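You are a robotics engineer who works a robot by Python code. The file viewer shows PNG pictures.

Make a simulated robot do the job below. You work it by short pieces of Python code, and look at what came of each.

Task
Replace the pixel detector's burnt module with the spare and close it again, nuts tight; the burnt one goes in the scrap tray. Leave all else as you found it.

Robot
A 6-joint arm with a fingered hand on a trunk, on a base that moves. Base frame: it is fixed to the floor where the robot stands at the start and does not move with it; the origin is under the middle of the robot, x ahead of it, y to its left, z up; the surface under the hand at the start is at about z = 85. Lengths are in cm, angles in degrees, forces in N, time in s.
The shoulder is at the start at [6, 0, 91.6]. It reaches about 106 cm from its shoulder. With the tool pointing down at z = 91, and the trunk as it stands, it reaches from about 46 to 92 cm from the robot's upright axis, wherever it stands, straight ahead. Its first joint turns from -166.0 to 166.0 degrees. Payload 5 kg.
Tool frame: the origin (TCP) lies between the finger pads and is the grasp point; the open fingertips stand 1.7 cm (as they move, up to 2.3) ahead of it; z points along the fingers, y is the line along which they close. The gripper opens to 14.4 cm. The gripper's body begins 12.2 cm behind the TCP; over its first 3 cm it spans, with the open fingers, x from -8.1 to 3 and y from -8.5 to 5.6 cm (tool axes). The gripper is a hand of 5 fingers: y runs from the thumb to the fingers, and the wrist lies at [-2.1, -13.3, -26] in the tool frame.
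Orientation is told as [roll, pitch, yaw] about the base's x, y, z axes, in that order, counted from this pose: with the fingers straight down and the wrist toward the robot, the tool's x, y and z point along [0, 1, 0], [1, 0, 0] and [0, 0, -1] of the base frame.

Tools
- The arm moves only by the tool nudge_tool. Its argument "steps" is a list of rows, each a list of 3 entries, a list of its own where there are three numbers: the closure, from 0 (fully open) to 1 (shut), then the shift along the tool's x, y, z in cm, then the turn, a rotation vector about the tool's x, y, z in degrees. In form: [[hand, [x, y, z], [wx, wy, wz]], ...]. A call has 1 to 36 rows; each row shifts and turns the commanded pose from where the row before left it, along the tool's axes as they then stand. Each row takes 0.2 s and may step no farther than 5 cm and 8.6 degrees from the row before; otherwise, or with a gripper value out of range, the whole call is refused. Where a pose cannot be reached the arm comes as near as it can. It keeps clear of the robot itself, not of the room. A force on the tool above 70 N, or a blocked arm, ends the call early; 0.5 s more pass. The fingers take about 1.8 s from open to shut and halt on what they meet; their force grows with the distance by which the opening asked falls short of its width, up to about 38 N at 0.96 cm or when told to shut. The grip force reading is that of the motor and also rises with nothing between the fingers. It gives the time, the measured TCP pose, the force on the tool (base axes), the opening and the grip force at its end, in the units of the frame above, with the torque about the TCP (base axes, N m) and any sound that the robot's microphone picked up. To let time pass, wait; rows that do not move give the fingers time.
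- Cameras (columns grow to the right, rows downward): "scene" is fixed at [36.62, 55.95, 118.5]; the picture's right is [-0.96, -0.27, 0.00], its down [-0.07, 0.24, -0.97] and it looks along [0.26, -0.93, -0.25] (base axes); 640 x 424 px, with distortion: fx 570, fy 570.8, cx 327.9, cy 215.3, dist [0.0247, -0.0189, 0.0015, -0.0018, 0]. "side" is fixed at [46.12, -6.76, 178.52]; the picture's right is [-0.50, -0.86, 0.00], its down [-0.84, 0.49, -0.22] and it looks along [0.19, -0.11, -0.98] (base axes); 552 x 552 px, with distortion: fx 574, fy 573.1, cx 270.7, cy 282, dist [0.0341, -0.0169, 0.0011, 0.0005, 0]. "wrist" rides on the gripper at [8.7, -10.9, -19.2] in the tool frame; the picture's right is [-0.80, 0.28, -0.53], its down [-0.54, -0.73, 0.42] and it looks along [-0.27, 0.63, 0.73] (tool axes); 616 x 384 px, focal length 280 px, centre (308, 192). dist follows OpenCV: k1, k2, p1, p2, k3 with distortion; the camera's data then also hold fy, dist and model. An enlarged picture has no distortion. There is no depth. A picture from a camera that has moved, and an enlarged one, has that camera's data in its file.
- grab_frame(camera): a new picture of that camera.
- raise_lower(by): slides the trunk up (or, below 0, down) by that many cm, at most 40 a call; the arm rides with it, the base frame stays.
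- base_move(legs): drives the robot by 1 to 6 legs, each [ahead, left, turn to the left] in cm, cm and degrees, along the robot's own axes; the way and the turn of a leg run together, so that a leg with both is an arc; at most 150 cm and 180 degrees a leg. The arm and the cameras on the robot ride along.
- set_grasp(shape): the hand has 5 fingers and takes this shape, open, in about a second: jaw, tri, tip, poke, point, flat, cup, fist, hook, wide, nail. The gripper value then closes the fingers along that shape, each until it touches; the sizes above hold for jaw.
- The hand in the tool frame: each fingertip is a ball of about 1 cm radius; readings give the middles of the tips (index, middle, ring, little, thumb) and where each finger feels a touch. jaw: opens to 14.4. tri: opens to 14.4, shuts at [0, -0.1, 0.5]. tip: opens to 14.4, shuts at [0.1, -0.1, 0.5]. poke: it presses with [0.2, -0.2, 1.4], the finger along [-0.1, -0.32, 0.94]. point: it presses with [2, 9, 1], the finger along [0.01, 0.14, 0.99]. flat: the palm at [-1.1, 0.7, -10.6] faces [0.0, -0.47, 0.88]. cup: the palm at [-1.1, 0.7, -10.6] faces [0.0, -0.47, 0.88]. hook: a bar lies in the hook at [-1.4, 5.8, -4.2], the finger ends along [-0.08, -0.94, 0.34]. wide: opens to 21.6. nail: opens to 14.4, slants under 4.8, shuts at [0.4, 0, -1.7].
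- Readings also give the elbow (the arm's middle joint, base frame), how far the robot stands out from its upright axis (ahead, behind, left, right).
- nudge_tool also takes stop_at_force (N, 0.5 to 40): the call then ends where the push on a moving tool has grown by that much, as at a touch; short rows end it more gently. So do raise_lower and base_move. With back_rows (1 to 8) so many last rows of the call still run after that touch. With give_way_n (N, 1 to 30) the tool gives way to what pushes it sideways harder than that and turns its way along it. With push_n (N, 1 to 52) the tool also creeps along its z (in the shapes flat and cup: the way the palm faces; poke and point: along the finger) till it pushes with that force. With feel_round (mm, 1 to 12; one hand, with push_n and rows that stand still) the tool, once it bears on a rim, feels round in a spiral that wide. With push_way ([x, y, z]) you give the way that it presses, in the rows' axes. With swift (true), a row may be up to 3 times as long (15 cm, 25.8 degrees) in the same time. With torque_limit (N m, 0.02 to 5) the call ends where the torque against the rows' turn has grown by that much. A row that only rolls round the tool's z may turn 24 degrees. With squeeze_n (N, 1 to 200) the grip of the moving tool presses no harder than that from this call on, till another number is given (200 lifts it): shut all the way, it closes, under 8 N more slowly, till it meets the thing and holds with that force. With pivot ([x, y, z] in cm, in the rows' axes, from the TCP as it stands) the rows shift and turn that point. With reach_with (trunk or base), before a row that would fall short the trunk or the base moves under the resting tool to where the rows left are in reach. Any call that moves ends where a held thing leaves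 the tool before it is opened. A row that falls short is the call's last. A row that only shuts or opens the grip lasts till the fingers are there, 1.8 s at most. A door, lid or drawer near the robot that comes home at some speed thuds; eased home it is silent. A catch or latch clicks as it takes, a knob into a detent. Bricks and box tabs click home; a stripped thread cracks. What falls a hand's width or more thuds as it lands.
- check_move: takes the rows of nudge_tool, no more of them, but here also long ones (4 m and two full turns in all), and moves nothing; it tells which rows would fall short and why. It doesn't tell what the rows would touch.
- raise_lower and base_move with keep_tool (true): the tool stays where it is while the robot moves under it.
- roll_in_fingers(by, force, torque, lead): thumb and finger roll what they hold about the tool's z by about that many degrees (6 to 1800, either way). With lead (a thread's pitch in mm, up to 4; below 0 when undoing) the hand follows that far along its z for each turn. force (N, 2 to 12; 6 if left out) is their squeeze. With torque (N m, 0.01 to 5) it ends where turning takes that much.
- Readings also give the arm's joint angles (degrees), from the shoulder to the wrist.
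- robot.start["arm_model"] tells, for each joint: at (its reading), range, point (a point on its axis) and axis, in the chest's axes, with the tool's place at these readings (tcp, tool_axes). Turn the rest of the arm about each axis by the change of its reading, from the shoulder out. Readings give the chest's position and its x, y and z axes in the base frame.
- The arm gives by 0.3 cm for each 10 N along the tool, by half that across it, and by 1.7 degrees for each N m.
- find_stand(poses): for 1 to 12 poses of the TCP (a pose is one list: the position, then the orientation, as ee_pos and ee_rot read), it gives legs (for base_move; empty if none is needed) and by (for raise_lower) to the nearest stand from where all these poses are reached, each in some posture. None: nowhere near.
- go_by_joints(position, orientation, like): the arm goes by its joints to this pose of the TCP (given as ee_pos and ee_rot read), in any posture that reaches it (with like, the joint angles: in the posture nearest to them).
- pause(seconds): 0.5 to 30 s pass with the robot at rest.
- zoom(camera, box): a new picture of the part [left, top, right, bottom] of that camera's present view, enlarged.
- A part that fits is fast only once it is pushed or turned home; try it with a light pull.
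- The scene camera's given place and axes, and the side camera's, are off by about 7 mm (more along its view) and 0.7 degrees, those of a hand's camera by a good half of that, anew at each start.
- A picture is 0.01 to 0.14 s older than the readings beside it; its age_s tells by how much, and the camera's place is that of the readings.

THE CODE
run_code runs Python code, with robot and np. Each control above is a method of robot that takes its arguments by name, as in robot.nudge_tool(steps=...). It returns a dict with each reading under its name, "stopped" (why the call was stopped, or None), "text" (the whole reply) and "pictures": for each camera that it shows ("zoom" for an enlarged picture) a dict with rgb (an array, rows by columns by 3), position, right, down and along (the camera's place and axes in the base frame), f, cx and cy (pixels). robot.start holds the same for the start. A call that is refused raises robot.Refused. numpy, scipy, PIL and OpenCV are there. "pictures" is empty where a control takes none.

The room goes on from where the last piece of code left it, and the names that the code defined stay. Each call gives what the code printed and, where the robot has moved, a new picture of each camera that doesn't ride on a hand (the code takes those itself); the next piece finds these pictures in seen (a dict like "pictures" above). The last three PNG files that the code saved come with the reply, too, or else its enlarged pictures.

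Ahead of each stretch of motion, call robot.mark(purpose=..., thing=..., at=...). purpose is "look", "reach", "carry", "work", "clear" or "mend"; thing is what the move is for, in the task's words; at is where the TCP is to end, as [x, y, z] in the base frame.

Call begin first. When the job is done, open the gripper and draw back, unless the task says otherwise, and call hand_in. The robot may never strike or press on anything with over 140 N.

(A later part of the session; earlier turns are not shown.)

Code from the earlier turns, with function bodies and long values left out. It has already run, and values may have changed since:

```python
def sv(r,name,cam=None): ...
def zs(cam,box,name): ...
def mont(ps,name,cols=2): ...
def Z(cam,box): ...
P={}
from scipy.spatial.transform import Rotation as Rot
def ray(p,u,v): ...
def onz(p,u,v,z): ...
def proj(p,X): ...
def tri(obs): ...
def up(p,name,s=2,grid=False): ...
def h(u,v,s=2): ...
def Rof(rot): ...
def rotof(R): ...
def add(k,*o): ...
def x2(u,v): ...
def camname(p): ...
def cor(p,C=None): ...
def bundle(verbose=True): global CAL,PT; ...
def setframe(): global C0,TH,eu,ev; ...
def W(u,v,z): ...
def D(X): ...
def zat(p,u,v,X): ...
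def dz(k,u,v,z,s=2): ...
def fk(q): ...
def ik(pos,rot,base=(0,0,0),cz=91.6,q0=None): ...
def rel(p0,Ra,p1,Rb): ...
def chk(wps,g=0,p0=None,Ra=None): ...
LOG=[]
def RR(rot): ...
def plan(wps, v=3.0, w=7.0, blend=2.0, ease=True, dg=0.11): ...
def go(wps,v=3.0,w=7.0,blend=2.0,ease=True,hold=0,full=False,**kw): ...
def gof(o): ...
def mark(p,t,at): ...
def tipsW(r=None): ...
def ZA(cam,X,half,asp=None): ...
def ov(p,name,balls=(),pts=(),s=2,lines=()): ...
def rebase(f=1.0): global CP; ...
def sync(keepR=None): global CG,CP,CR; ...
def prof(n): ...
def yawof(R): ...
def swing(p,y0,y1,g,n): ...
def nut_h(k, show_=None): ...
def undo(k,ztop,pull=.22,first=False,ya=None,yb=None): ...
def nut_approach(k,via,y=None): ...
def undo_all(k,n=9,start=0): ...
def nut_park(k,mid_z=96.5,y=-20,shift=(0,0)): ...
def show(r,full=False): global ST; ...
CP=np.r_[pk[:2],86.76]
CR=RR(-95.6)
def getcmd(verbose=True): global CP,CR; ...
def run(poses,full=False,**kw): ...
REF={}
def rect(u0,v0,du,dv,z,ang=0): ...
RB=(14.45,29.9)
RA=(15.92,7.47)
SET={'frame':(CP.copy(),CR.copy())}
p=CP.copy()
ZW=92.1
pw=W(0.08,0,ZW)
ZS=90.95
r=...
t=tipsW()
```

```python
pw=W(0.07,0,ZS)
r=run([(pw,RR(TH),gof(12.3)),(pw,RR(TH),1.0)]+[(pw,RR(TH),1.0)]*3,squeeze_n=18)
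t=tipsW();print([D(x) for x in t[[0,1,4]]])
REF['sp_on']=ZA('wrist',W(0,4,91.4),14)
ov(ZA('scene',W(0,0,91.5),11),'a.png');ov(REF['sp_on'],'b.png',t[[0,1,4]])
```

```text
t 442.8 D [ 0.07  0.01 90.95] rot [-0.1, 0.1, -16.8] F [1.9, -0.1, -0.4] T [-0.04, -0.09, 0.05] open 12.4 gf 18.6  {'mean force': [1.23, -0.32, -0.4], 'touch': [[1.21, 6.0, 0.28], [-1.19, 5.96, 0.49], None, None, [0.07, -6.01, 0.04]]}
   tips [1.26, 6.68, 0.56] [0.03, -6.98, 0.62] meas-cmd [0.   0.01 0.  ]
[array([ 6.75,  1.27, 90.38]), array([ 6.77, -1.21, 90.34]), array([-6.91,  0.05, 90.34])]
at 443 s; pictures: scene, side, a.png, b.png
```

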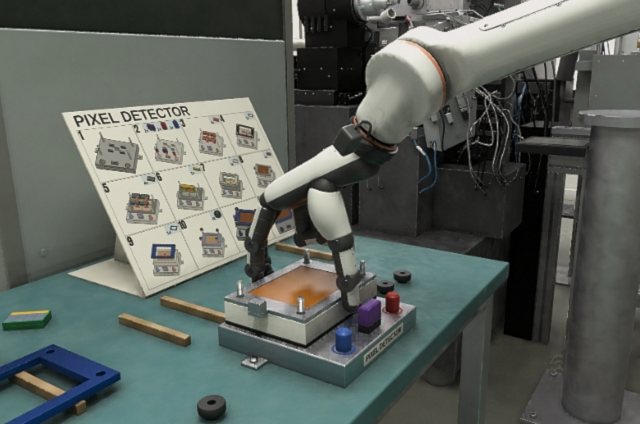

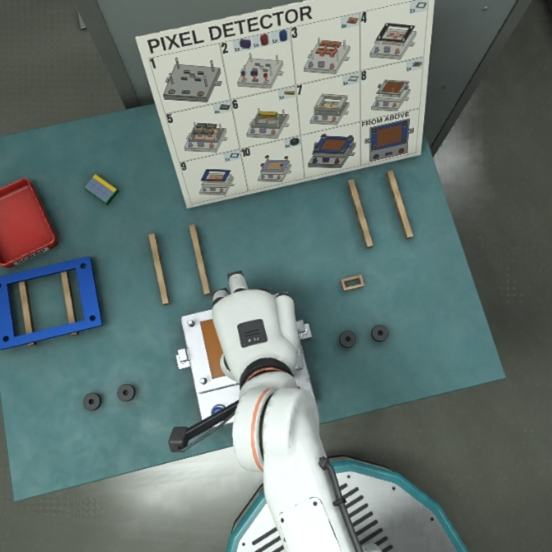

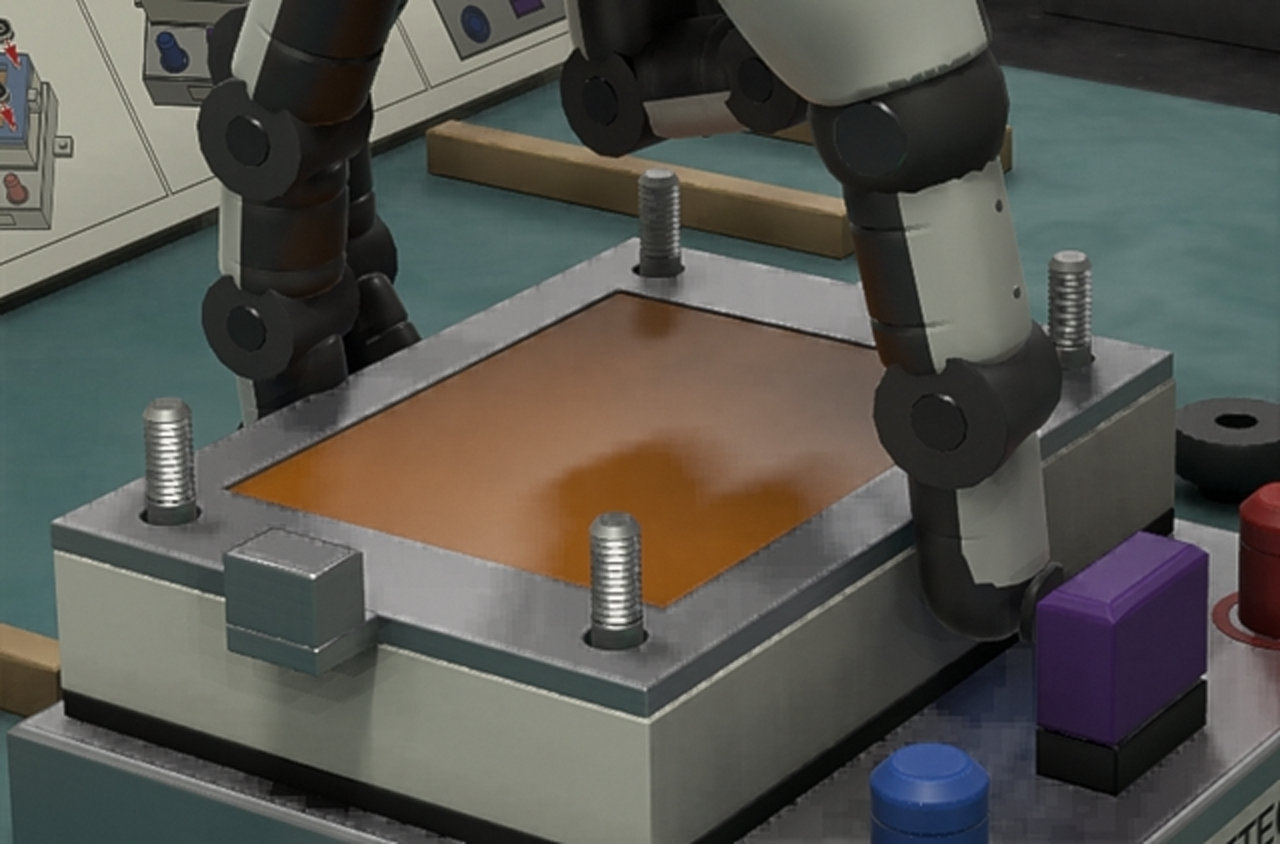

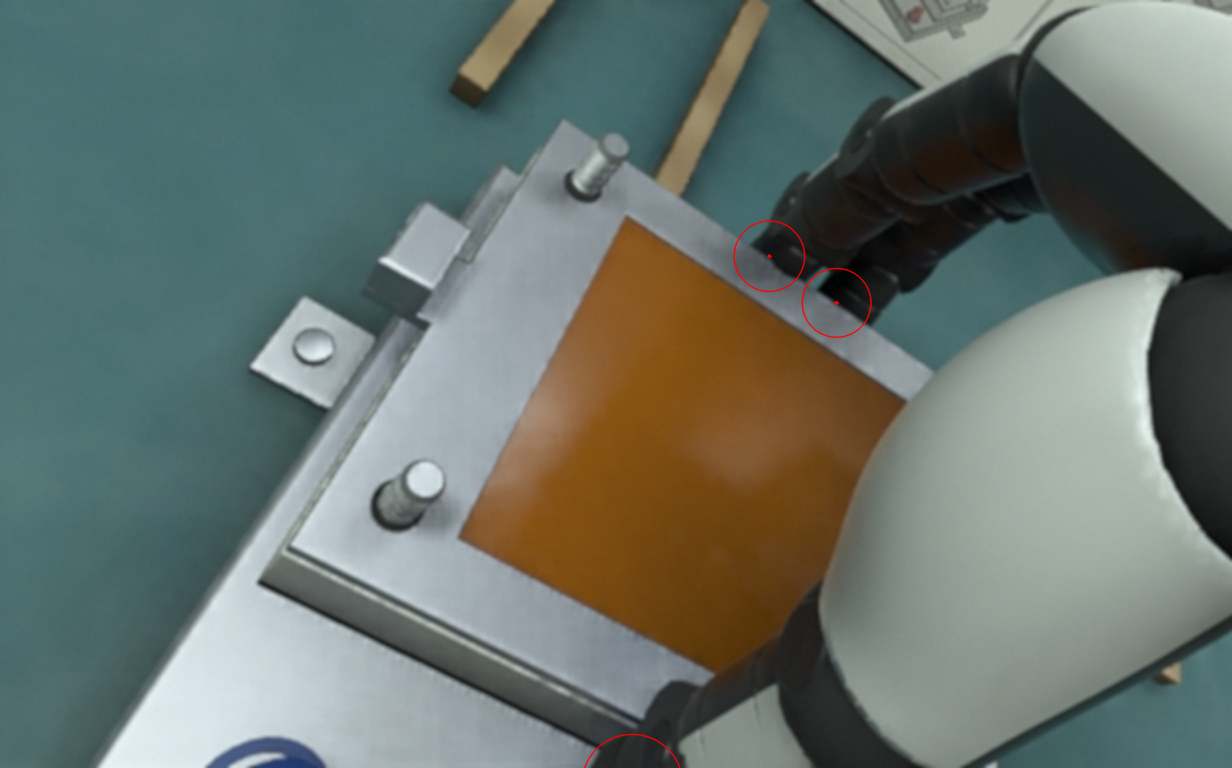

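```python
mark('carry','spacer frame with window',W(*RA,88.85))
r=go([(W(0.08,0,ZS+5.7),TH,1.0)],v=.5,hold=2,stop_at_force=14)
REF['sp_up']=ZA('wrist',W(0,4,97.1),14)
P['s10']=ZA('scene',W(0,0,92.5),12)
ov(P['s10'],'a.png',lines=[rect(0,0,5.95,8.25,91.38+5.7)])
ov(ZA('wrist',W(0,2,91),18),'b.png')
```

```text
t 446.1 D [ 0.05  0.02 96.62] rot [-0.1, 0.0, -16.8] F [-0.3, 0.4, -4.1] T [0.01, 0.02, 0.03] open 12.39 gf 17.9  {'mean force': [0.03, -0.03, -4.31], 'touch': [[1.23, 6.01, 0.32], [-1.18, 5.84, 0.58], None, None, [0.01, -6.12, 0.21]]}
   tips [1.26, 6.68, 0.56] [0.03, -6.98, 0.62] meas-cmd [-0.03  0.03 -0.03]
at 446 s; pictures: scene, side, a.png, b.png
```

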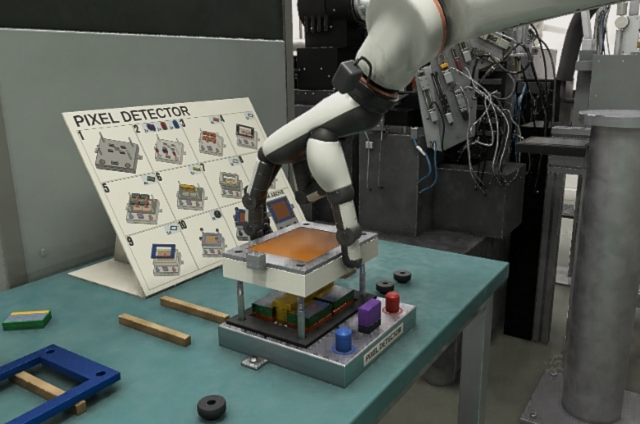

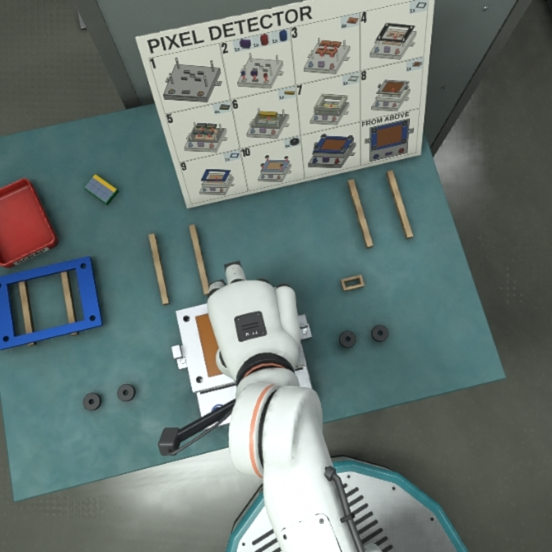

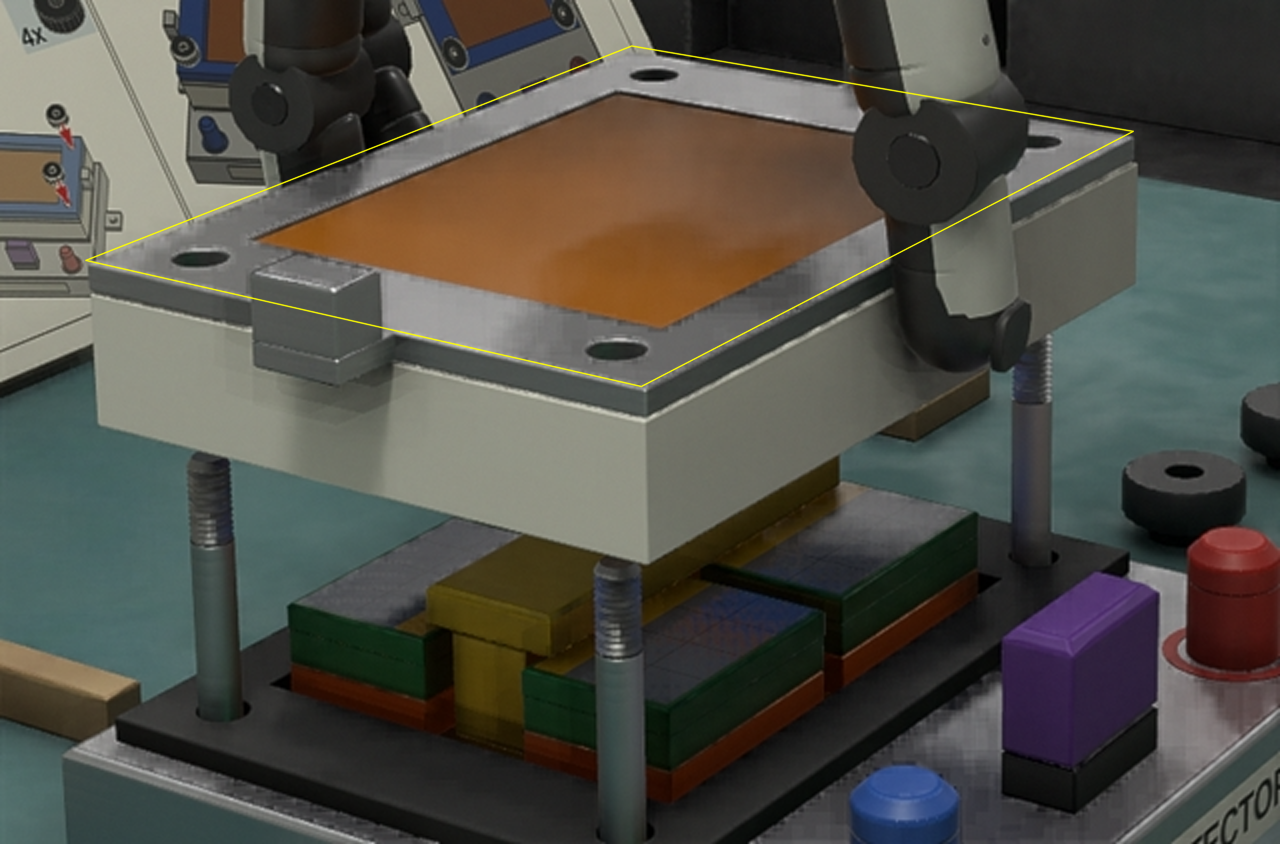

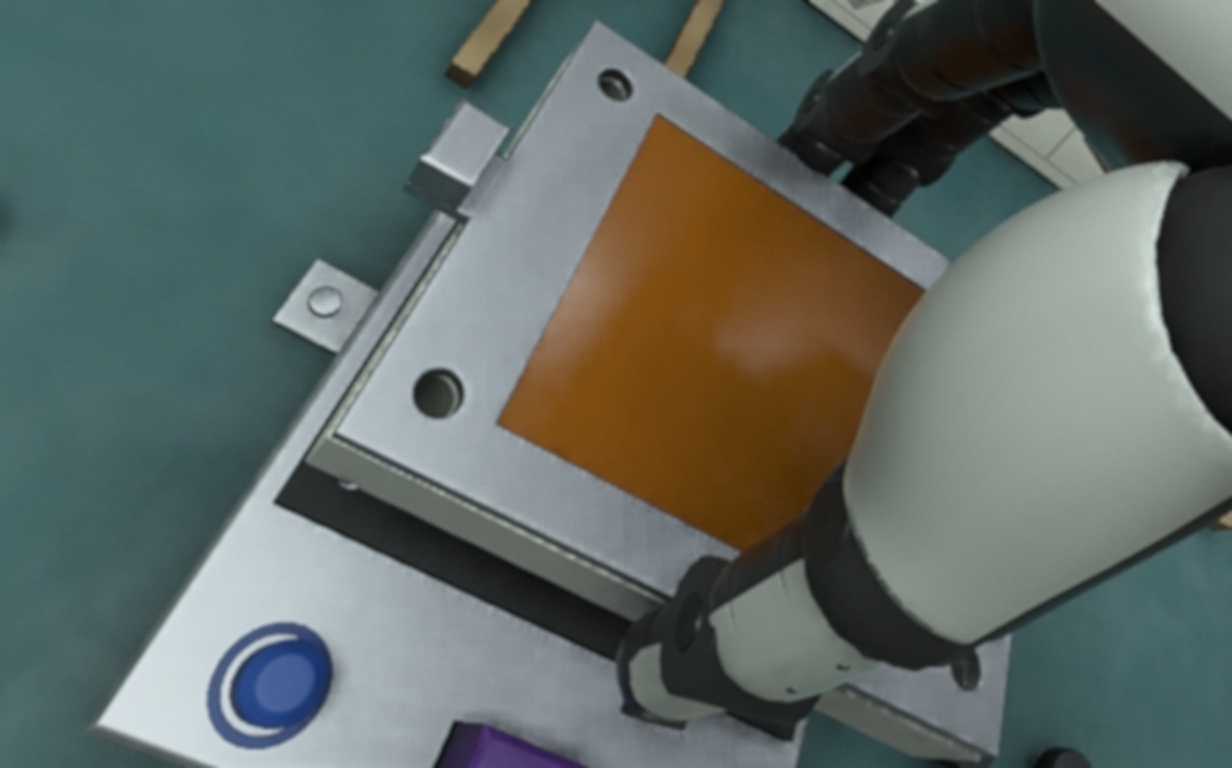

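```python
go([(W(1.5,.7,97.5),TH,1),(W(RA[0]+.08,RA[1],97.2),TH,1),(W(RA[0]+.08,RA[1],89.6),TH,1)],v=2.2,blend=2.5)
r=go([(W(RA[0]+.08,RA[1],88.65),TH,1)],v=.3,ease=False,hold=1,stop_at_force=5)
print(D(CP),rotof(CR))
ov(ZA('scene',W(*RA,88),12),'a.png',lines=[rect(*RA,5.95,8.25,89.28)])
ov(ZA('wrist',W(2,3,89),14),'b.png')
```

```text
t 449.4 D [15.95  7.58 89.46] rot [-0.1, 0.0, -16.8] F [0.2, 0.4, -3.9] T [0.0, 0.01, -0.01] open 12.15 gf 17.5  {'touch': [[1.21, 5.88, 0.37], [-1.25, 5.91, 0.47], None, None, [-0.05, -6.01, 0.19]]}
   tips [1.25, 6.59, 0.63] [0.03, -6.98, 0.62] meas-cmd [-0.02  0.12 -0.14]
t 450.5 D [16.04  7.46 88.89] rot [-0.1, -0.1, -16.9] F [0.5, 0.0, -1.4] T [-0.05, -0.17, 0.02] open 12.14 gf 17.8  {'touch': [[1.15, 5.85, 0.33], [-1.32, 5.96, 0.47], None, None, [-0.01, -6.15, 0.22]]}
   tips [1.25, 6.59, 0.63] [0.03, -6.98, 0.62] meas-cmd [ 0.03 -0.02  0.24]
[16.    7.46 88.66] [  0.03  -0.05 -16.8 ]
at 451 s; pictures: scene, side, a.png, b.png
```

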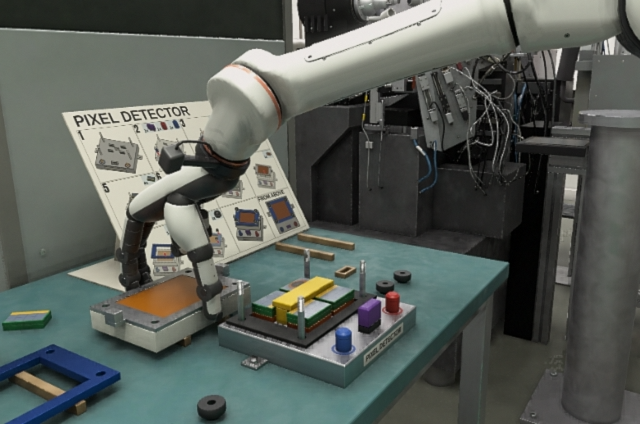

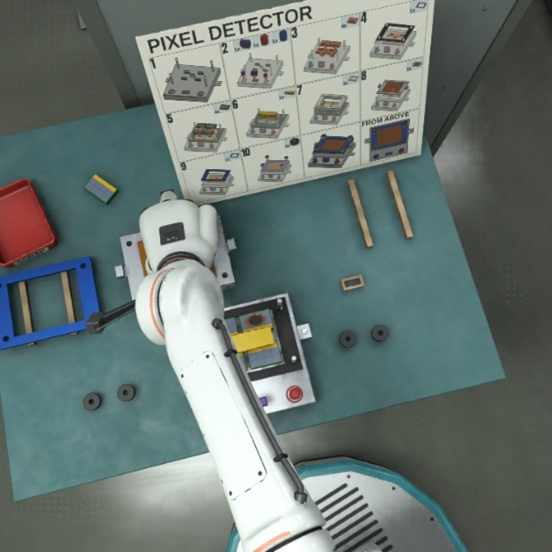

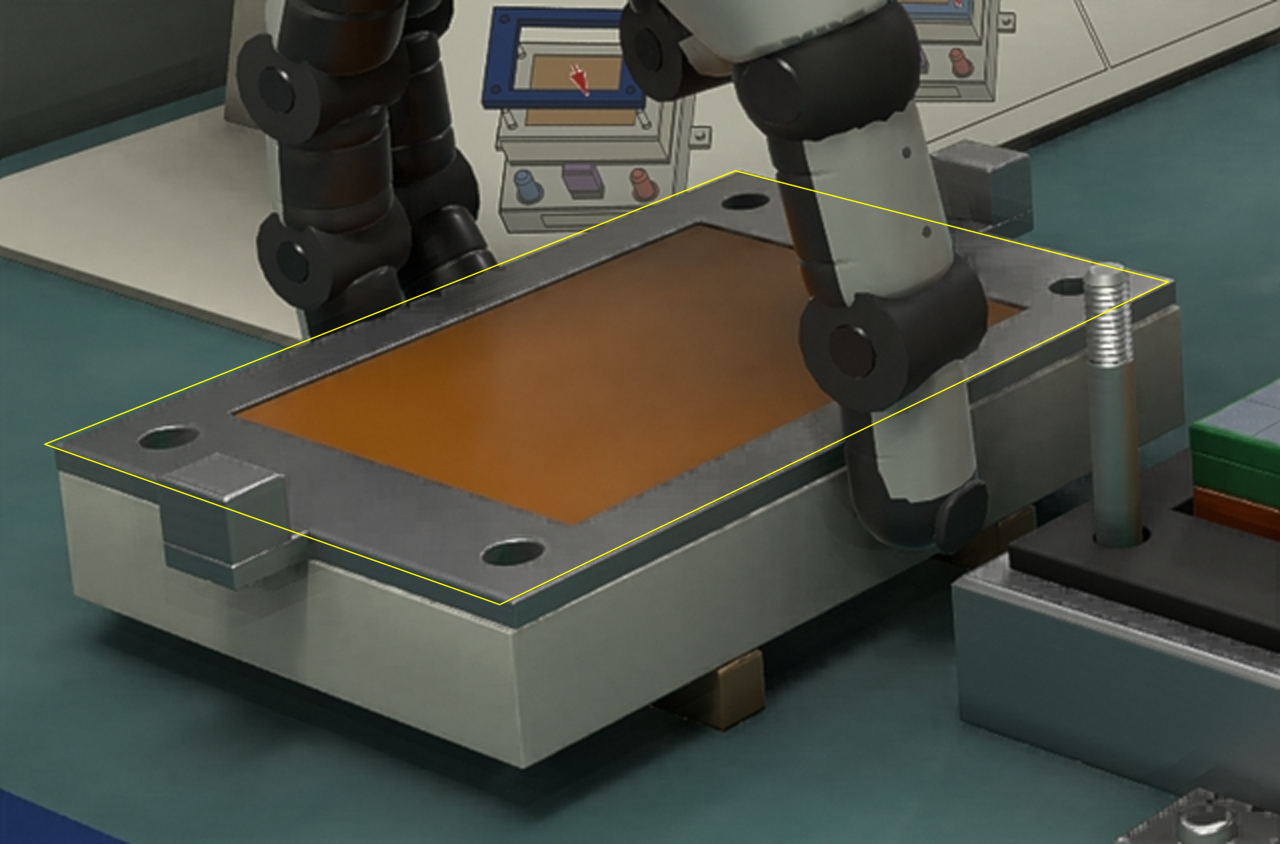

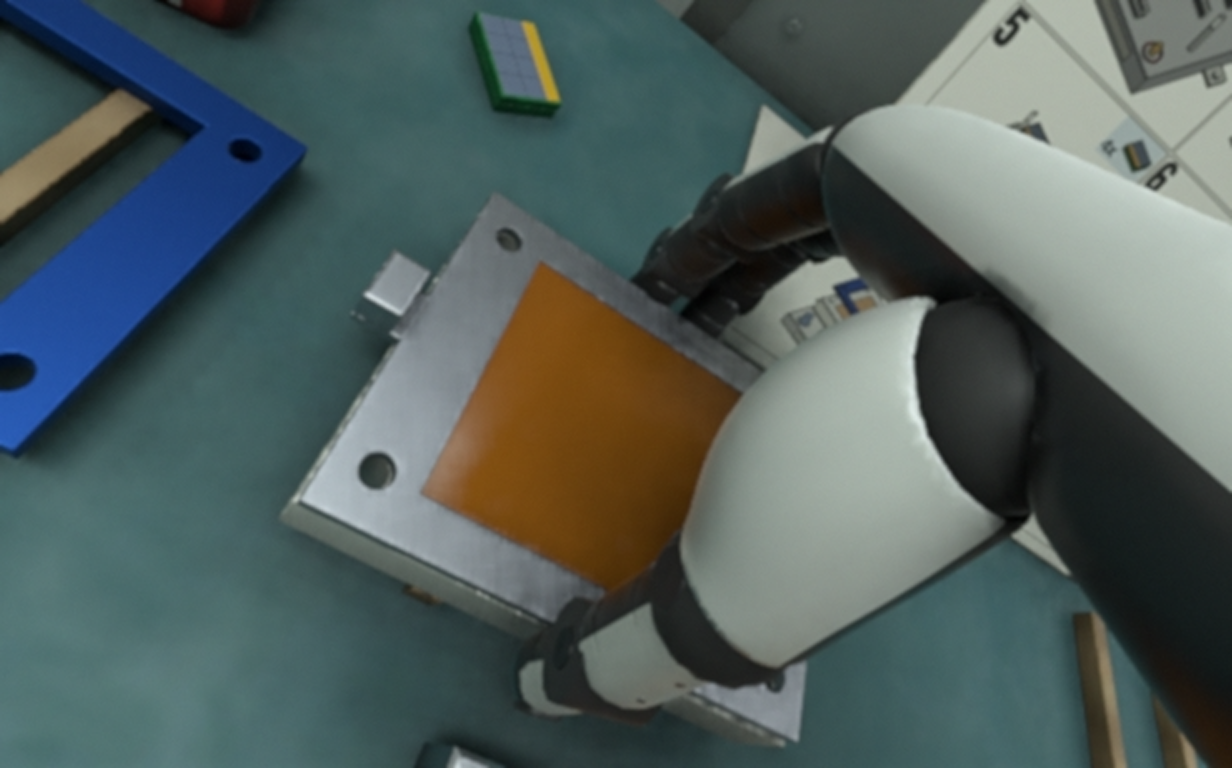

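```python
SET['stack']=(CP.copy(),CR.copy())
P['din']=ZA('side',W(0,-1.5,89.5),7);P['sin']=ZA('scene',W(0,0,89.5),8.5);P['shold']=ZA('scene',W(6,-20,85.5),4)
ov(P['din'],'a.png');ov(P['sin'],'b.png');ov(P['shold'],'c.png',s=1)
```

```text
at 451 s; pictures: a.png, b.png, c.png
```

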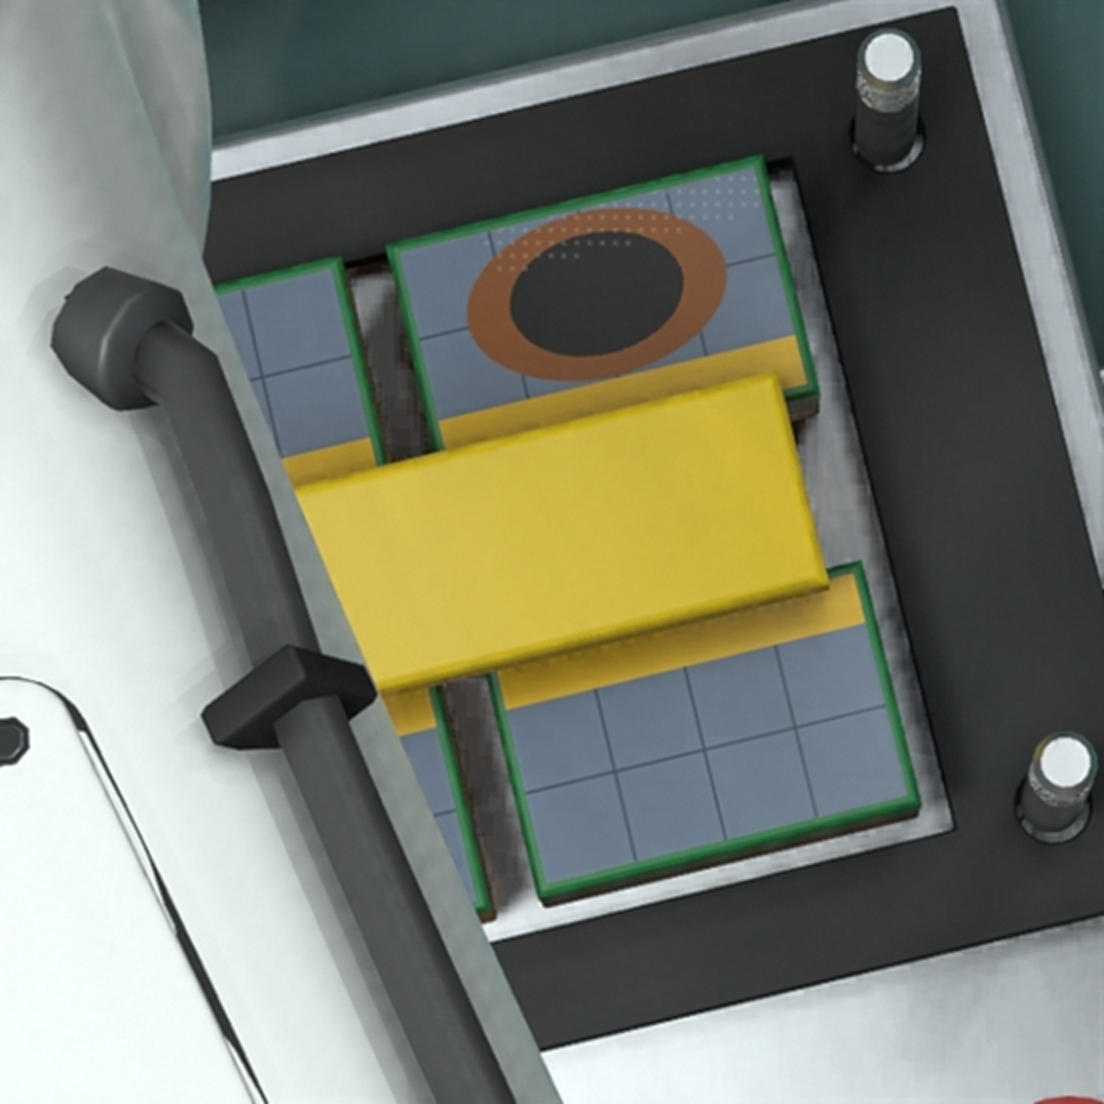

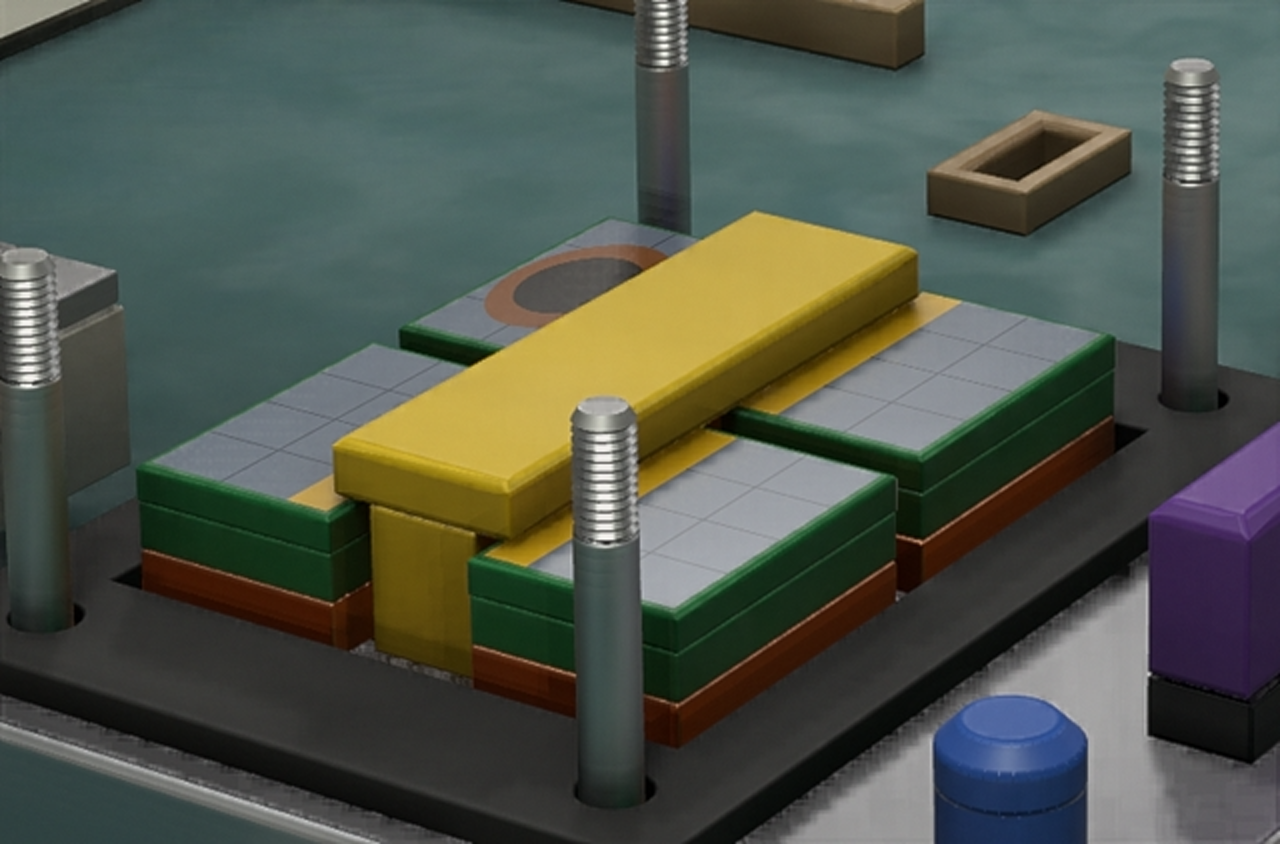

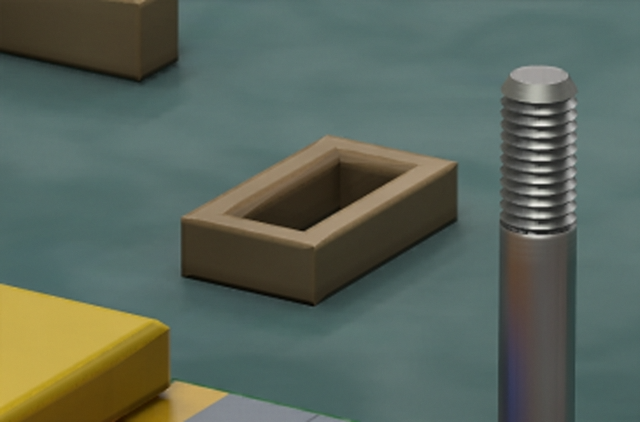

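```python
def T2(a,b,ka='din',kb='sin'):
    X,e=tri([(cor(P[ka]),*h(*a)),(cor(P[kb]),*h(*b))]);return D(X),e
print('bar top BR',T2((777,373),(756,211)),'FR',T2((829,583),(917,248)))
print('FRmod FR corner',T2((921,802),(1115,336)),'FL',T2((539,893),(921,453)))
print('burnt BL',T2((387,245),(399,327)),'BR',T2((762,155),(612,218)))
print('stud',T2((888,55),(663,-20)) if 0 else '',T2((1065,760),(1192,65)))
zm=89.75
print('burnt',[dz('din',*a,zm) for a in [(387,245),(762,155),(819,391)]],'FRmod',[dz('din',*a,zm) for a in [(861,561),(921,802),(539,893)]])
print('scene mods',[dz('sin',*a,zm) for a in [(137,465),(331,513),(373,344),(469,556),(676,609),(896,475)]])
for nm,X,pts_ in [('FLmod',W(-4.3,5.3,0),[(676,609),(677,651),(678,703),(679,746)]),('bar',W(-1.35,4.9,0),[(508,482),(508,494),(509,541)]),('barweb',W(-.8,4.9,0),[(474,532),(475,678)]),('hold',W(5,-18.14,0),[(1026,183),(1026,234)])]:
    print(nm,[round(zat(P['sin'],*h(*a),X),2) for a in pts_])
print('bar left',[dz('sin',*a,90.5) for a in [(333,443),(508,483)]],'web',[dz('sin',*a,87.92) for a in [(376,652),(475,678)]])
print('gasket',[dz('din',*a,88.35) for a in [(793,158),(955,828),(957,7)]])
print('holder in',[dz('small',*a,85.9,1) for a in [(755-552,800-552),(881-552,768-552),(897-552,821-552),(768-552,851-552)]])
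```

```text
bar top BR (array([ 1.34, -4.78, 90.67]), [0.01, 0.01]) FR (array([-1.39, -4.78, 90.68]), [0.01, 0.01])
FRmod FR corner (array([-4.26, -5.29, 89.82]), [0.0, 0.0]) FL (array([-4.24, -0.34, 89.91]), [0.0, 0.0])
burnt BL (array([ 4.28, -0.32, 89.83]), [0.0, 0.0]) BR (array([ 4.25, -5.3 , 89.81]), [0.03, 0.03])
stud  (array([-4.47, -6.99, 93.28]), [0.01, 0.01])
burnt [array([ 4.29, -0.32, 89.75]), array([ 4.29, -5.28, 89.75]), array([ 1.13, -5.27, 89.75])] FRmod [array([-1.11, -5.28, 89.75]), array([-4.25, -5.29, 89.75]), array([-4.23, -0.33, 89.75])]
scene mods [array([ 4.42,  5.08, 89.75]), array([ 1.33,  4.93, 89.75]), array([ 4.33,  0.21, 89.75]), array([-0.95,  5.03, 89.75]), array([-4.02,  4.92, 89.75]), array([-4.15,  0.11, 89.75])]
FLmod [np.float64(89.97), np.float64(89.42), np.float64(88.72), np.float64(88.15)]
bar [np.float64(90.79), np.float64(90.63), np.float64(90.0)]
barweb [np.float64(89.99), np.float64(87.99)]
hold [np.float64(86.05), np.float64(85.14)]
bar left [array([ 1.59,  4.51, 90.5 ]), array([-1.06,  4.33, 90.5 ])] web [array([ 0.76,  4.82, 87.92]), array([-0.77,  4.75, 87.92])]
gasket [array([ 4.4 , -5.72, 88.35]), array([-4.56, -5.68, 88.35]), array([ 5.85, -8.29, 88.35])]
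holder in [array([  6.5 , -18.57,  85.9 ]), array([  6.54, -21.35,  85.9 ]), array([  5.35, -21.37,  85.9 ]), array([  5.36, -18.55,  85.9 ])]
at 451 s; pictures: none, as the robot has not moved
```

```python
def RT(yaw,tilt=0): return RR(yaw)@Rot.from_rotvec([np.radians(tilt),0,0]).as_matrix()
print('wrist for tilt +15',RT(TH+180,15)@[-2.1,-13.3,-26],' -15',RT(TH+180,-15)@[-2.1,-13.3,-26])
MB=W(2.7,-2.8,90.1)
for base,cz in [((0,0,0),91.6),((0,0,0),105),((0,0,0),117),((12,2,0),91.6),((12,2,0),105),((12,2,0),117)]:
    for sg in (-1,1):
        q=np.array([14,-5,116,5,39,-35.]) ; out=[]
        q,e=ik(MB,RT(TH),base,cz,q)
        for dy in range(15,181,15):
            q,e=ik(MB,RT(TH+sg*dy,-15*dy/180),base,cz,q)
            if dy in (90,135,180): out.append((np.round(q).astype(int).tolist(),e))
        print(base,cz,sg,out)
```

```text
wrist for tilt +15 [ 6.46  0.24 28.56]  -15 [19.35 -3.64 21.67]
(0, 0, 0) 91.6 -1 [([-5, 22, 86, -77, 112, 81], 0.0), ([0, 39, 60, -100, 164, 72], 1.62), ([11, 39, 59, -69, 164, 112], 5.94)]
(0, 0, 0) 91.6 1 [([29, 24, 83, 11, 104, -143], 0.0), ([21, 35, 66, -16, 130, -172], 5.79), ([5, 26, 79, -33, 114, -172], 17.43)]
(0, 0, 0) 105 -1 [([-5, 29, 95, -70, 95, 100], 0.0), ([1, 50, 63, -79, 143, 95], 0.0), ([12, 55, 52, -70, 164, 111], 2.35)]
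(0, 0, 0) 105 1 [([29, 31, 92, 19, 89, -148], 0.0), ([20, 44, 70, -11, 118, -172], 4.6), ([4, 36, 82, -31, 103, -172], 15.02)]
(0, 0, 0) 117 -1 [([-5, 41, 96, 160, -83, -19], 0.0), ([-4, 41, 98, 164, -82, 12], 9.81), ([-1, 36, 108, 164, -62, 43], 19.64)]
(0, 0, 0) 117 1 [([29, 42, 93, -109, -78, 71], 0.0), ([22, 60, 61, -110, -121, 75], 0.0), ([12, 72, 41, -101, -164, 80], 0.46)]
(12, 2, 0) 91.6 -1 [([-4, 3, 111, -74, 105, 87], 0.0), ([3, 22, 87, -85, 148, 88], 0.0), ([15, 28, 79, -73, 164, 107], 2.73)]
(12, 2, 0) 91.6 1 [([37, 10, 102, 7, 106, -153], 0.0), ([25, 18, 90, -18, 123, -172], 6.85), ([5, 13, 100, -38, 111, -172], 16.91)]
(12, 2, 0) 105 -1 [([-4, 13, 119, -69, 87, 108], 0.0), ([3, 30, 95, -64, 121, 113], 0.0), ([15, 41, 79, -57, 146, 123], 0.0)]
(12, 2, 0) 105 1 [([37, 19, 111, 17, 89, -158], 0.0), ([24, 28, 95, -12, 108, -172], 5.56), ([5, 25, 103, -34, 99, -172], 14.08)]
(12, 2, 0) 117 -1 [([-4, 27, 121, 152, -73, -14], 0.0), ([-1, 32, 116, 164, -78, 12], 7.6), ([4, 28, 123, 164, -59, 39], 17.5)]
(12, 2, 0) 117 1 [([37, 32, 112, -112, -76, 59], 0.0), ([28, 45, 90, -122, -107, 57], 0.0), ([15, 52, 79, -135, -126, 45], 0.0)]
at 451 s; pictures: none, as the robot has not moved
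```

```python
def chk2(wps,g=.75):
    p0=CP.copy();Ra=CR.copy();rows=[]
    for p,R in wps:
        R=RR(R);d,w=rel(p0,Ra,p,R);rows.append([g,d,w]);p0=np.array(p,float);Ra=R
    return robot.check_move(steps=rows)['text'].split('fingertips')[0].strip()
for b in [(12,2,10),(14,2,13),(14,2,18),(18,2,10),(18,2,16),(14,-4,14),(14,8,14)]:
    o=np.array(b,float)
    for tilt in (0,-15):
        wps=[(W(14,7,102)-o,TH),(W(12,4,102)-o,-80),(W(6,0,100)-o,RT(-140,tilt/2)),(MB+[0,0,7]-o,RT(TH-180,tilt)),(MB-o,RT(TH-180,tilt))]
        q,e=ik(MB,RT(TH-180,tilt),(b[0],b[1],0),91.6+b[2],np.array([15,41,79,-57,146,123.]))
        print(b,tilt,np.round(q),e,chk2(wps)[:170])
```

```text
(12, 2, 10) 0 [ 15.  26.  91. -42. 124. 138.] 0.0 every row is in reach
(12, 2, 10) -15 [ 15.  39.  78. -65. 155. 115.] 0.0 would fall short: row 4, 5 (row 4: joint 5 at its end (1 is at the shoulder); short by 2.6 cm and 31.0 degrees; another posture of the arm reaches the last pose; with rea
(14, 2, 13) 0 [ 16.  26.  97. -38. 116. 142.] 0.0 every row is in reach
(14, 2, 13) -15 [ 16.  38.  84. -55. 142. 125.] 0.0 every row is in reach
(14, 2, 18) 0 [ 16.  30.  99. -34. 108. 146.] 0.0 every row is in reach
(14, 2, 18) -15 [ 16.  42.  85. -48. 133. 132.] 0.0 every row is in reach
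(18, 2, 10) 0 [ 17.  18. 104. -40. 118. 140.] 0.0 every row is in reach
(18, 2, 10) -15 [ 17.  30.  92. -56. 142. 124.] 0.0 every row is in reach
(18, 2, 16) 0 [ 17.  23. 106. -34. 107. 146.] 0.0 every row is in reach
(18, 2, 16) -15 [ 17.  35.  94. -47. 130. 133.] 0.0 every row is in reach
(14, -4, 14) 0 [ 10.  24. 100. -33. 113. 149.] 0.0 every row is in reach
(14, -4, 14) -15 [ 10.  37.  88. -47. 137. 133.] 0.0 every row is in reach
(14, 8, 14) 0 [ 22.  29.  93. -42. 116. 137.] 0.0 every row is in reach
(14, 8, 14) -15 [ 21.  42.  79. -61. 144. 119.] 0.0 every row is in reach
at 451 s; pictures: scene, side
```

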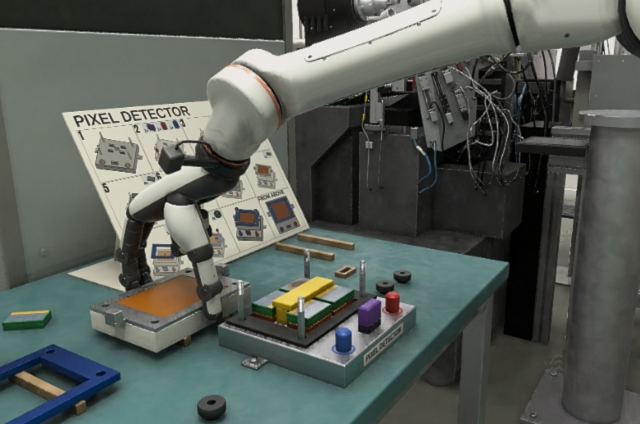

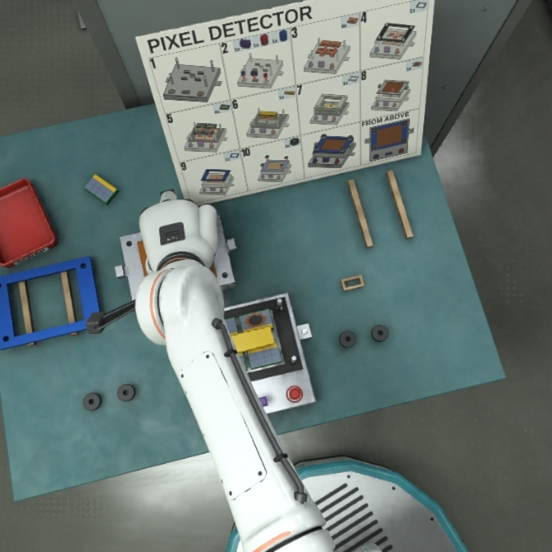

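```python
mark('clear','spacer frame with window',W(*RA,95))
p=CP.copy()
run([(CP+[0,0,.12],CR,1.0)],) if False else None
run([(CP,CR,gof(13.0))])
go([(p+[0,0,4],TH,gof(13.0)),(W(13,6,98),TH-12,gof(13.2))],v=2.5)
mark('reach','yellow bar',W(0,0,90.85))
show(robot.set_grasp(shape='tip'));CG=0.0
YBAR=TH-90
go([(W(3,1,97.5),YBAR+8,gof(11.0)),(W(0.07,0,95.5),YBAR,gof(10.8)),(W(0.07,0,92.6),YBAR,gof(10.8))],v=2.6,w=8,hold=1)
t=tipsW();print([D(x) for x in t[[0,4]]])
P['s11']=ZA('scene',W(0,0,91),9);P['w11']=ZA('wrist',W(0,0,90),15)
ov(P['s11'],'a.png',t[[0,4]],lines=[rect(0,0,1.37,4.78,90.68)]);ov(P['w11'],'b.png',t[[0,4]],[W(a*4.48,b*6.975,93.3) for a in (1,-1) for b in (1,-1)],lines=[rect(0,0,1.37,4.78,90.68)])
```

```text
t 452.0 D [15.99  7.39 88.63] rot [0.0, 0.1, -16.8] F [0.2, -0.3, -0.4] T [0.0, -0.02, 0.02] open 12.89 gf 0.0  {'mean force': [0.2, -0.3, 0.39]}
   tips [1.31, 7.46, 0.58] [-0.04, -7.64, 0.37] meas-cmd [-0.04 -0.06 -0.03]
t 454.5 D [12.92  5.89 97.94] rot [0.0, 0.0, -28.5] F [0.5, 0.0, -0.1] T [0.01, 0.04, -0.01] open 13.13 gf 0.0  {}
   tips [1.28, 7.64, 0.57] [0.05, -7.66, 0.38] meas-cmd [-0.11 -0.08 -0.06]
t 455.4 D [12.9   5.91 97.95] rot [0.0, 0.0, -28.5] F [1.0, -0.6, -0.1] T [0.0, 0.0, -0.02] open 13.53 gf 0.0  {}
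   tips [0.19, 7.67, 0.57] [-0.04, -8.17, 0.32] meas-cmd [-0.05 -0.03 -0.05]
t 458.7 D [ 0.08  0.03 92.59] rot [-0.2, 0.0, -106.8] F [0.0, 0.4, 0.8] T [0.0, -0.01, 0.0] open 10.72 gf 0.0  {}
   tips [-0.07, 6.44, 0.59] [0.05, -6.48, 0.4] meas-cmd [ 0.02  0.02 -0.01]
[array([ 0.01, -6.41, 92.  ]), array([ 0.14,  6.51, 92.19])]
at 459 s; pictures: scene, side, a.png, b.png
```

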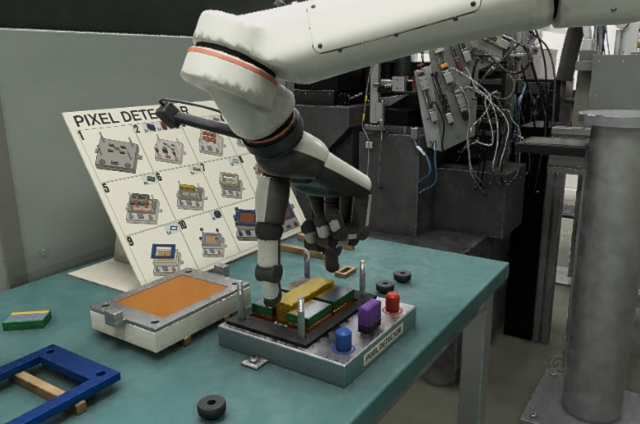

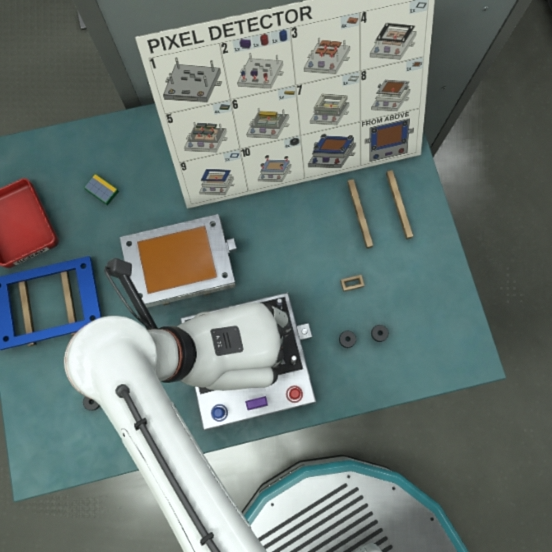

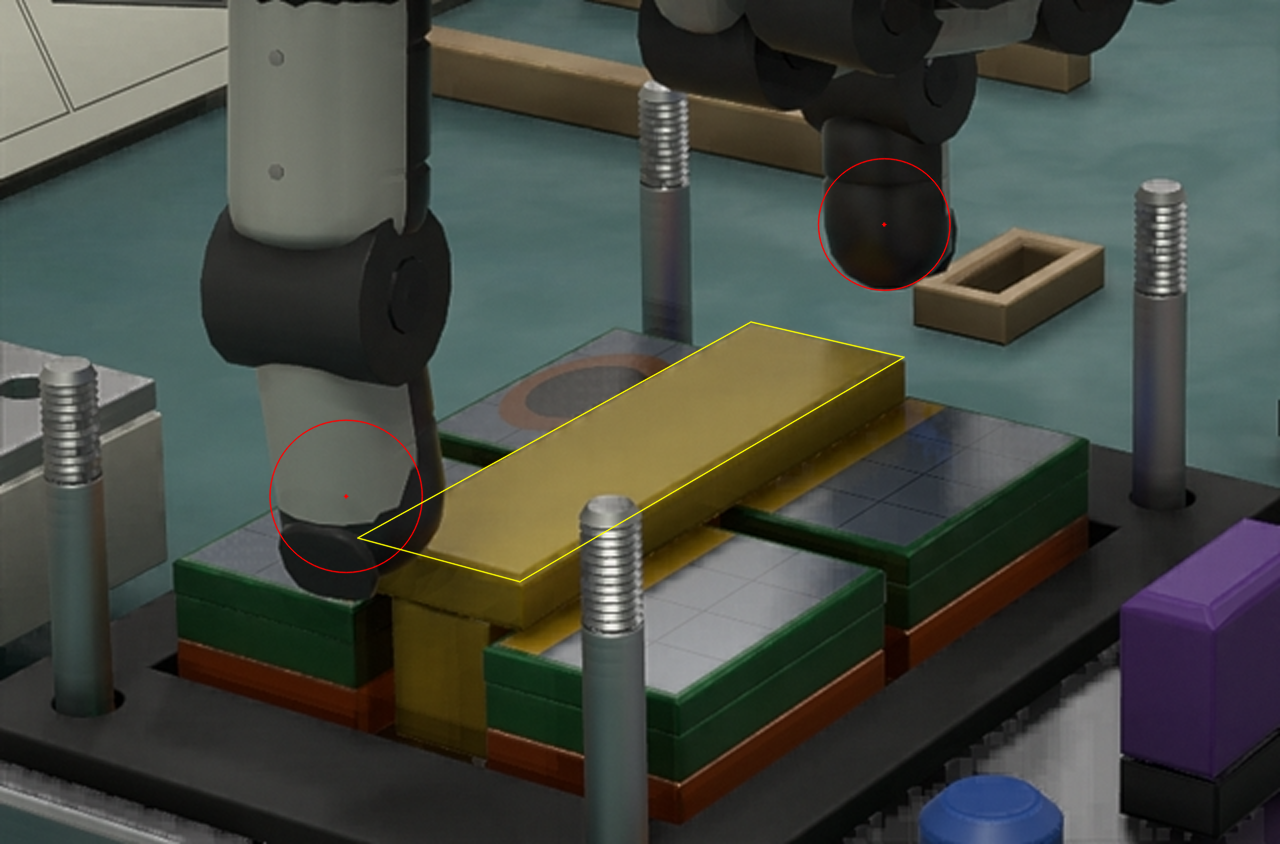

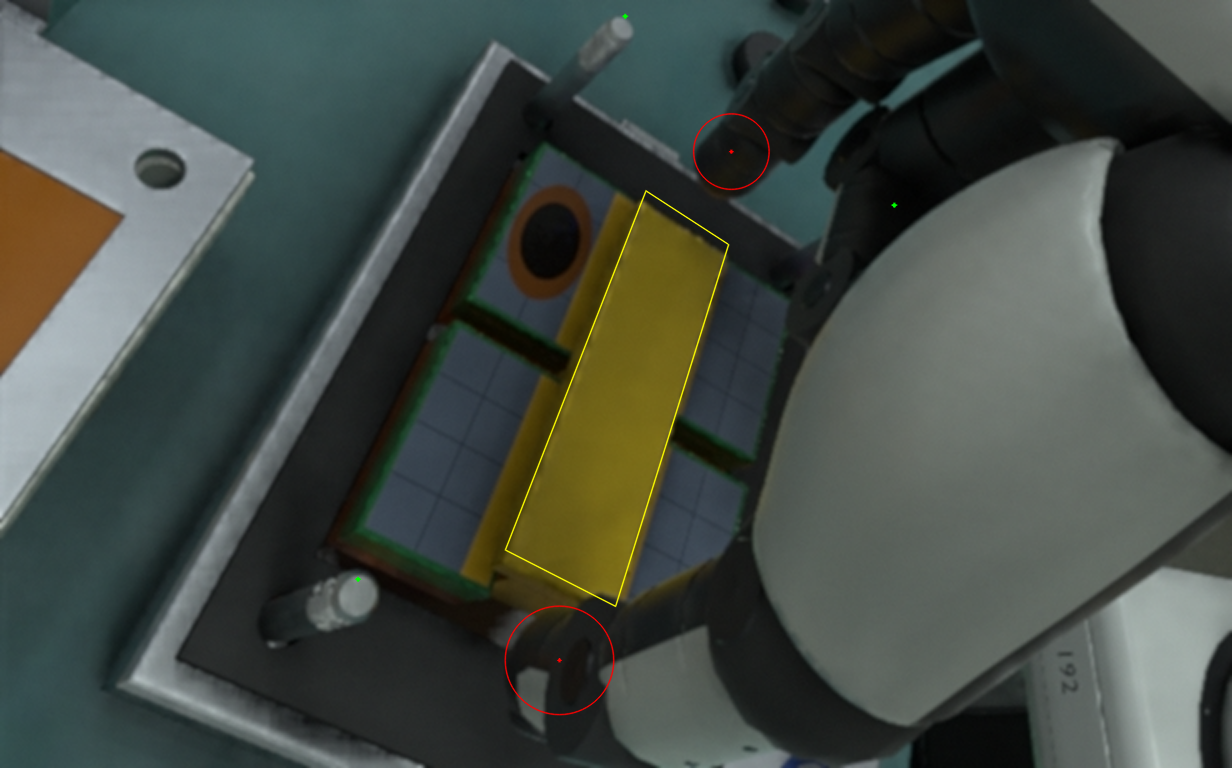

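```python
ZB=90.75
r=go([(W(0.07,0,ZB),YBAR,gof(10.8))],v=.5,ease=False,stop_at_force=3)
if not r['stopped']:
    pb=W(0.07,0,ZB)
    r=run([(pb,RR(YBAR),1.0)]+[(pb,RR(YBAR),1.0)]*3,squeeze_n=16)
    REF['bar_on']=ZA('wrist',W(0,0,90.5),12)
    if r['grip_force']>10:
        mark('work','yellow bar',W(0.07,0,ZB+3))
        r=go([(W(0.07,0,ZB+1.0),YBAR,1.0)],v=.25,ease=False,hold=2,stop_at_force=14)
t=tipsW();print([D(x) for x in t[[0,4]]])
ov(ZA('scene',W(0,0,90.5),9),'a.png',t[[0,4]],lines=[rect(0,0,1.37,4.78,91.68)])
```

```text
t 460.0 D [ 0.02  0.02 90.77] rot [-0.2, 0.1, -106.8] F [0.9, -0.8, -0.2] T [-0.01, 0.02, 0.02] open 10.75 gf 0.1  {}
   tips [-0.07, 6.44, 0.59] [0.05, -6.48, 0.4] meas-cmd [-0.04  0.03  0.02]
t 461.3 D [ 0.03  0.04 90.78] rot [-0.2, 0.1, -106.8] F [-0.3, 1.5, -0.5] T [0.03, -0.01, 0.01] open 8.89 gf 16.6  {'mean force': [0.21, 0.14, -0.09], 'touch': [[0.05, 4.84, 0.62], None, None, None, [0.04, -4.79, 0.4]]}
   tips [-0.02, 5.49, 0.61] [-0.06, -5.78, 0.37] meas-cmd [-0.03  0.05  0.03]
t 462.8 D [ 0.08 -0.02 91.75] rot [-0.2, 0.1, -106.8] F [0.7, 0.0, -0.8] T [-0.02, 0.0, 0.0] open 8.96 gf 15.9  {'mean force': [-0.29, 0.0, -0.59], 'touch': [[0.01, 4.84, 0.51], None, None, None, [0.02, -4.84, 0.36]], 'heard': 'pop'}
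   tips [-0.02, 5.49, 0.61] [-0.06, -5.78, 0.37] meas-cmd [ 0.   -0.03  0.  ]
[array([ 0.06, -5.51, 91.13]), array([ 0.02,  5.76, 91.39])]
at 463 s; pictures: scene, side, a.png
```

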